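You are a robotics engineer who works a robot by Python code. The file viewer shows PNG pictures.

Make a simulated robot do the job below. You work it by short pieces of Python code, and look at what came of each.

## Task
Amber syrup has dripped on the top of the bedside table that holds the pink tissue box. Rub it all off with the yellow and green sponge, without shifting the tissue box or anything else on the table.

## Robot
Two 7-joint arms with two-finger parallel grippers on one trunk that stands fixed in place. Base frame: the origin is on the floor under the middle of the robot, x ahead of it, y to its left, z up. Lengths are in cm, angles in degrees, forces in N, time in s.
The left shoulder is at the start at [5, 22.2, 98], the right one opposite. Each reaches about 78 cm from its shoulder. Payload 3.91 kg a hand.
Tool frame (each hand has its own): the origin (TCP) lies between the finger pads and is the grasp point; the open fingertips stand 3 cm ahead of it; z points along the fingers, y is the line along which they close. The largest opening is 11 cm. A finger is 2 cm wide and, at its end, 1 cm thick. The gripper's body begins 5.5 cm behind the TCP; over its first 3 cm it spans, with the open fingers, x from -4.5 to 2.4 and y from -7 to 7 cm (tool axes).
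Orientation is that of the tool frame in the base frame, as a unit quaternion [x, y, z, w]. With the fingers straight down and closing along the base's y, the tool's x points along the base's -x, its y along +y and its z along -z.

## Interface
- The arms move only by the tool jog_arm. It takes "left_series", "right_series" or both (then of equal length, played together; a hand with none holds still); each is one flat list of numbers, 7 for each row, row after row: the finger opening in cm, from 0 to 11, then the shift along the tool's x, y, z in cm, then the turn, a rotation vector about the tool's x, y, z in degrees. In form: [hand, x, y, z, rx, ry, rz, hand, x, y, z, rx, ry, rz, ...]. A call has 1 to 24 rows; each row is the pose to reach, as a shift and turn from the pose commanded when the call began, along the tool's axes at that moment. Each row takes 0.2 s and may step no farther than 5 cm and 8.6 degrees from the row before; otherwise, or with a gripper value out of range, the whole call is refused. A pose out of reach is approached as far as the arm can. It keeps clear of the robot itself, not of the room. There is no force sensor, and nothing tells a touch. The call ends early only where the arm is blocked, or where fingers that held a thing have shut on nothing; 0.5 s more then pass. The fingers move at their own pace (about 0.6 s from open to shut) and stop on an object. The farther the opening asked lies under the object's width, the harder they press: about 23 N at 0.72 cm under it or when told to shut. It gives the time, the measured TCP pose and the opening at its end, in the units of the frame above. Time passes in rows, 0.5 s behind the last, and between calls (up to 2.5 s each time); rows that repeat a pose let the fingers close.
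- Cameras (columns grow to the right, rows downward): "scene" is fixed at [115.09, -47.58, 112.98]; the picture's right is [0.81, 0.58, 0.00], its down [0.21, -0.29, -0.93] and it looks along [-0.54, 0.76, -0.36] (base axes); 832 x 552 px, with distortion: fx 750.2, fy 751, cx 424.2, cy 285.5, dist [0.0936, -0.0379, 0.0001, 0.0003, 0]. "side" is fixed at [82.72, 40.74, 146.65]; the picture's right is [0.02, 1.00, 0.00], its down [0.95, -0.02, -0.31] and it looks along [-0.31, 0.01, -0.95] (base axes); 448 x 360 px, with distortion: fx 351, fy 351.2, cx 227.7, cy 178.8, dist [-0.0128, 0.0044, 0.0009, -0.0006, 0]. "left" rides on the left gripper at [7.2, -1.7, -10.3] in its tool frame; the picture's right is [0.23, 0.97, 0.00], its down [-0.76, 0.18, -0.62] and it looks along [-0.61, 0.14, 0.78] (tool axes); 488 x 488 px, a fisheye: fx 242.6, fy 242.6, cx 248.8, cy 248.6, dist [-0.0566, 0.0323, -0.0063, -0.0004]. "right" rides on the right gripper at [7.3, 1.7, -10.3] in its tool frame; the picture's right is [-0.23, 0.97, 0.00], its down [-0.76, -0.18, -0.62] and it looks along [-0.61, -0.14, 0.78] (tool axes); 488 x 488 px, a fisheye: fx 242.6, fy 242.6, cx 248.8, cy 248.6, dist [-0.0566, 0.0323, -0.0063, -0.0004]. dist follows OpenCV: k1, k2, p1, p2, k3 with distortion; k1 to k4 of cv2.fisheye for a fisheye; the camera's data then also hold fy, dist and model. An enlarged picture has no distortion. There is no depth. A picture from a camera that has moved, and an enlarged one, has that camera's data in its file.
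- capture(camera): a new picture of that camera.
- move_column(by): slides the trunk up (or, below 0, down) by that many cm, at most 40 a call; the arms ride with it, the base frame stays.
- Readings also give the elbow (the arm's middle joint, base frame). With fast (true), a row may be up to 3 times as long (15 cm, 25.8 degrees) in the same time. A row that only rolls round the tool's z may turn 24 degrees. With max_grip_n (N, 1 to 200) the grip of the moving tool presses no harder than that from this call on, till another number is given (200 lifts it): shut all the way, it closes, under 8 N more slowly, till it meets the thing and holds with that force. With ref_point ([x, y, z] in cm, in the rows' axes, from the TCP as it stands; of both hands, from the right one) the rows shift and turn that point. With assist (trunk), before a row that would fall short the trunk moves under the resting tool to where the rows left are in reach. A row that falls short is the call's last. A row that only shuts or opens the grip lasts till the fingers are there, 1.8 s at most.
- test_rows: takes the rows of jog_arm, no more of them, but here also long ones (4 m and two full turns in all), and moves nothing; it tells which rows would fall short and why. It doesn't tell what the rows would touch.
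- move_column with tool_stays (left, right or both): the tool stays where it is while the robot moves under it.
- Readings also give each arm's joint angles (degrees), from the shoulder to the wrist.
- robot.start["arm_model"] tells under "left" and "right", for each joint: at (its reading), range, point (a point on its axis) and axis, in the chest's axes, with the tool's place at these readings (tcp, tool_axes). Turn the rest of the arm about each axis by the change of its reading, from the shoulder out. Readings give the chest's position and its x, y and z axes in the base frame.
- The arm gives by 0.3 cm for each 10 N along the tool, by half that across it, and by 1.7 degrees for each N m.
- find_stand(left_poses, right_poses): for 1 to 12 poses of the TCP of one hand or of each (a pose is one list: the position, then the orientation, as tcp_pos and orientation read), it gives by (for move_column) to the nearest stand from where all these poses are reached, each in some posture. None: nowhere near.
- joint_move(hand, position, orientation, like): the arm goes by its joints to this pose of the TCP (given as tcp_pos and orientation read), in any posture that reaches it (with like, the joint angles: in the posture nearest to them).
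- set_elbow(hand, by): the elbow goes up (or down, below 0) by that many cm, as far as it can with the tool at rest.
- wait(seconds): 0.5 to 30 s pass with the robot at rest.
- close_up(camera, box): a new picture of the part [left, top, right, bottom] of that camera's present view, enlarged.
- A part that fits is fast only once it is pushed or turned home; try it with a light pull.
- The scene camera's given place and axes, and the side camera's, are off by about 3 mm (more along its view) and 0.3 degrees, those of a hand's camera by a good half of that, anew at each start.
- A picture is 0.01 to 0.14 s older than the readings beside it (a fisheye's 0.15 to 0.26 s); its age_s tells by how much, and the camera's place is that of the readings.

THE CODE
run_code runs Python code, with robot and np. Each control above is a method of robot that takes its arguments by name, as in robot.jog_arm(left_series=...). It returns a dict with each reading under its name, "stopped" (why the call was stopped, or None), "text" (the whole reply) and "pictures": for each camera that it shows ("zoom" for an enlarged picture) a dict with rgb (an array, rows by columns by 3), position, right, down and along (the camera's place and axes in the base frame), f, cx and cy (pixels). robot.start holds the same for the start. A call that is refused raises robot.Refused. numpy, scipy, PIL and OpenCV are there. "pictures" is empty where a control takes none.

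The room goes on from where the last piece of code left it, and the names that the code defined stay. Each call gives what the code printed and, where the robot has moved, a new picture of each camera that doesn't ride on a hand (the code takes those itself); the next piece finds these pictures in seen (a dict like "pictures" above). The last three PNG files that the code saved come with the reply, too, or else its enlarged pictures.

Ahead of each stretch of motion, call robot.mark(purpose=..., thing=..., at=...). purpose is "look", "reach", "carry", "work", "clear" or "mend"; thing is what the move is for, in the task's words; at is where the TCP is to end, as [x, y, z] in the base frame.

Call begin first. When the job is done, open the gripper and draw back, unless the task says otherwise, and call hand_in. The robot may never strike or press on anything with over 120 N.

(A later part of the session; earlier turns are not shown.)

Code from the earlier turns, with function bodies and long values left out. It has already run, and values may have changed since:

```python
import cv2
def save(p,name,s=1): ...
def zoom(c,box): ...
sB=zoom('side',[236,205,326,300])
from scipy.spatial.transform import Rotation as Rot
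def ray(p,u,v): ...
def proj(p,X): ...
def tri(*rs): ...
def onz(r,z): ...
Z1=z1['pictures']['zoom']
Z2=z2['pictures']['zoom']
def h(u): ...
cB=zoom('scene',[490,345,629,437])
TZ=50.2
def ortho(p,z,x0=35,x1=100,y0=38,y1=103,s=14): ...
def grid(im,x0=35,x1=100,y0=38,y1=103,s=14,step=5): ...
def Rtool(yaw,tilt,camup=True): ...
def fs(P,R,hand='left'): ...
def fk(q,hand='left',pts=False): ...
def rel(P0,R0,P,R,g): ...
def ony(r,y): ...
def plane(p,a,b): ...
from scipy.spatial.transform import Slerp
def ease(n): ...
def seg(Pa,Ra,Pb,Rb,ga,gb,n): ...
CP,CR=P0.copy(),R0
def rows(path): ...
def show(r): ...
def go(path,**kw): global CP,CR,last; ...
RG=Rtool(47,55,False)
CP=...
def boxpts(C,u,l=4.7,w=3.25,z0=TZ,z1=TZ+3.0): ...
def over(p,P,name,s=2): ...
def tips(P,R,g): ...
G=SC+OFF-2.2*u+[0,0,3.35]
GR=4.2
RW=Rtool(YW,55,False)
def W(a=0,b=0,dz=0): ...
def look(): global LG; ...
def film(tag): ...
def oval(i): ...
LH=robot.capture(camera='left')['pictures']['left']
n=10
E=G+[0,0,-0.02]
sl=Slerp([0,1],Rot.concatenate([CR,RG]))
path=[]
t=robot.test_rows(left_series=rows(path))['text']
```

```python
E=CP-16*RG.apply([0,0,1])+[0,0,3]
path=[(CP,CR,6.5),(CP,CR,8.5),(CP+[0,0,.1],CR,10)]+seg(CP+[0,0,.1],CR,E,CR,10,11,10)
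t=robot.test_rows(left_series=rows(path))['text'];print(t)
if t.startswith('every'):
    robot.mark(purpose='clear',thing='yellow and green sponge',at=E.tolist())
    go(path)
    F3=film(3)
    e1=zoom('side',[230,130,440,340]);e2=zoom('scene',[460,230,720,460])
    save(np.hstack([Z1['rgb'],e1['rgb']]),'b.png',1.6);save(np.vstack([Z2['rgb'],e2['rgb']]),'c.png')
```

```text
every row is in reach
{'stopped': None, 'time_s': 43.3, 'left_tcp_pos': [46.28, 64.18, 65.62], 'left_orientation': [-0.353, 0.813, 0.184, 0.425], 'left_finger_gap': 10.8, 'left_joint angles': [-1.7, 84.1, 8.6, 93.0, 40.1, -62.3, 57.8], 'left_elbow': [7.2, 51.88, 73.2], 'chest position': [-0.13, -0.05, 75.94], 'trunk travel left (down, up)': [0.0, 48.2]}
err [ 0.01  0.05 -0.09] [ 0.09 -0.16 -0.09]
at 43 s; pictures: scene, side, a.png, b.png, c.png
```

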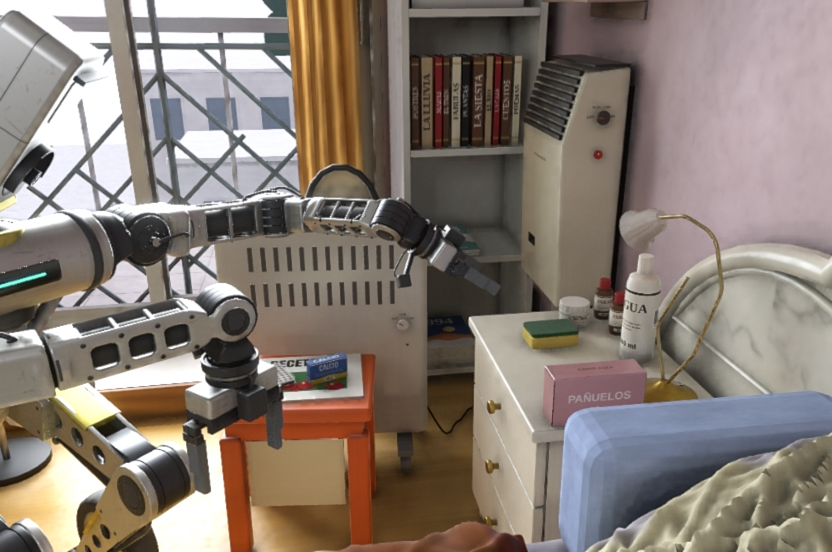

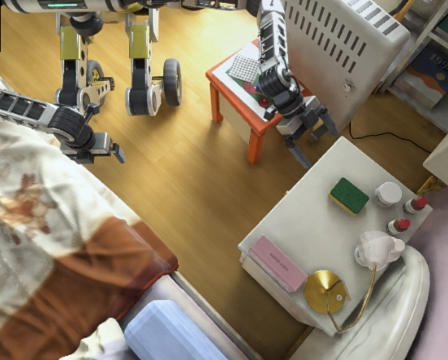

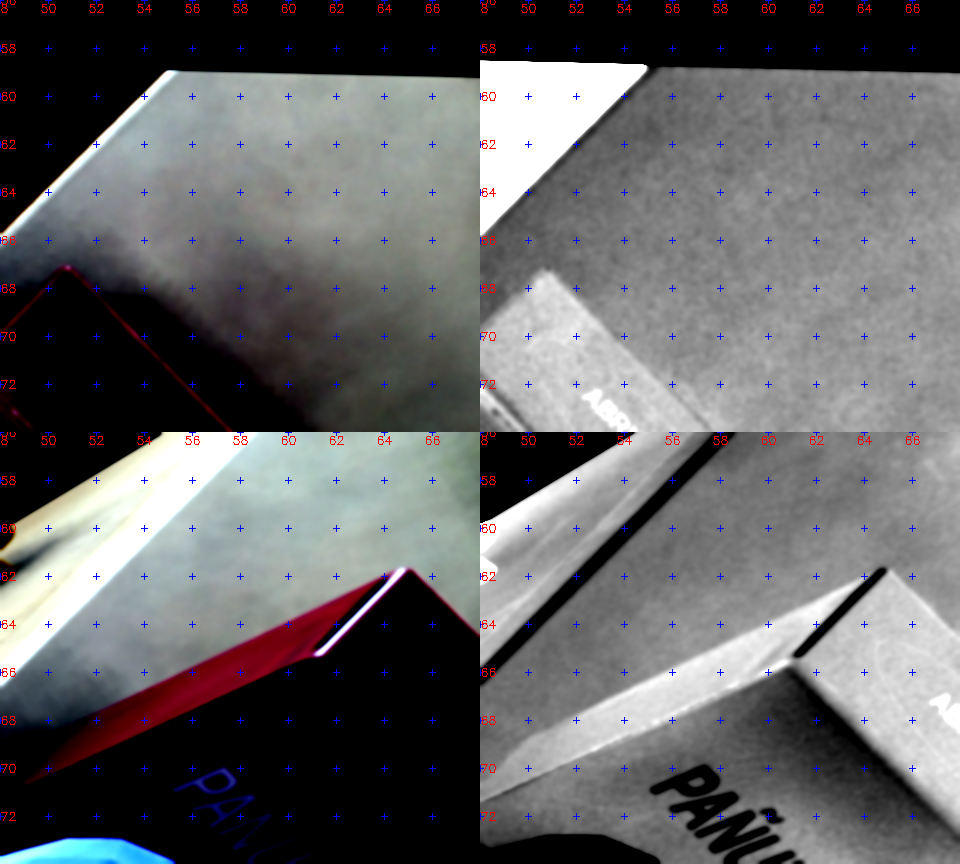

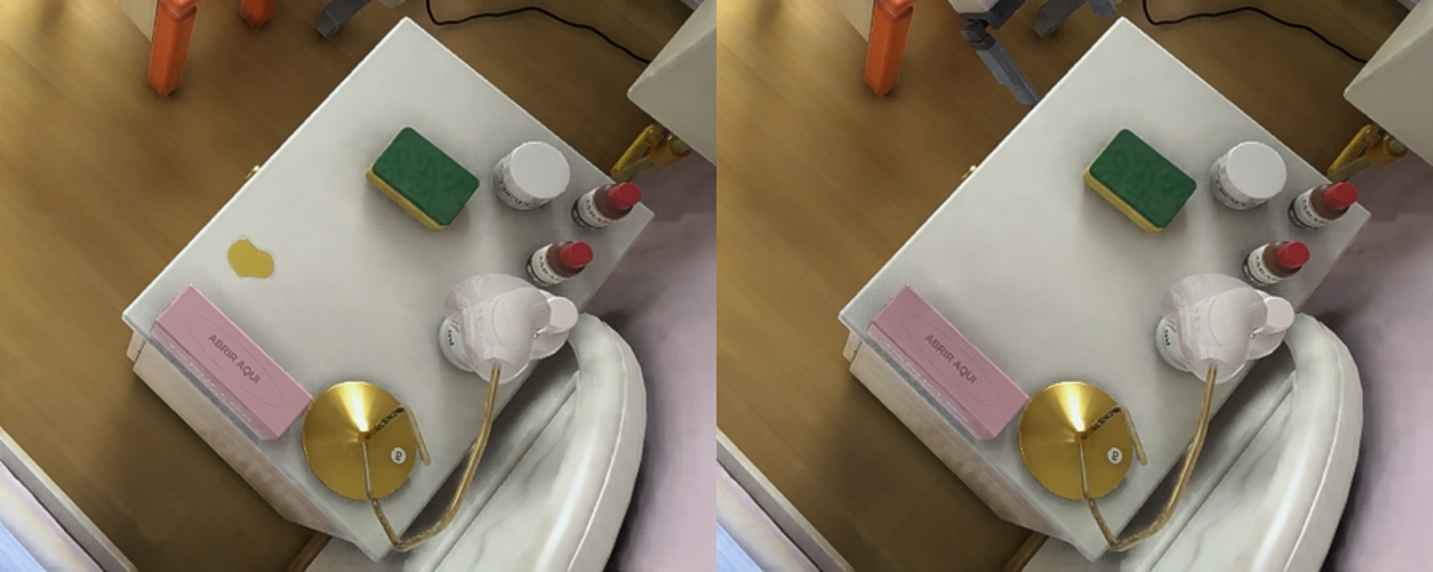

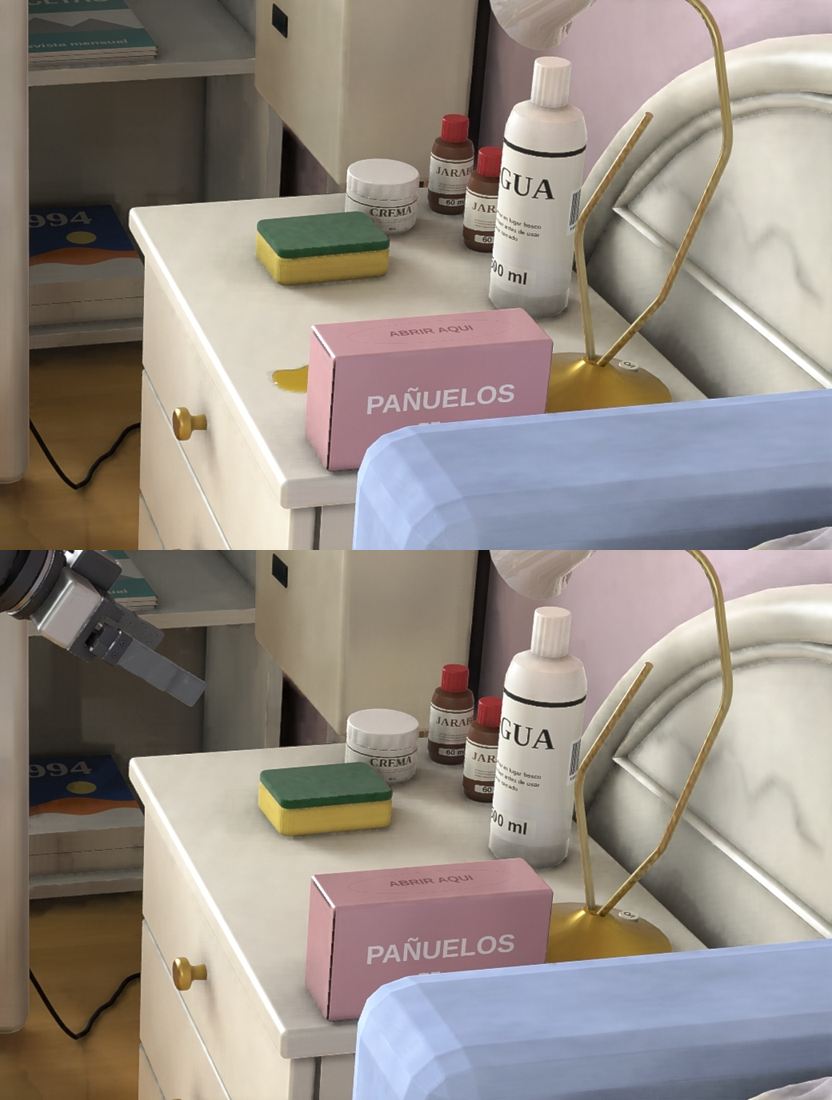

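Request:
hand_in()

```text
Handed in.
```

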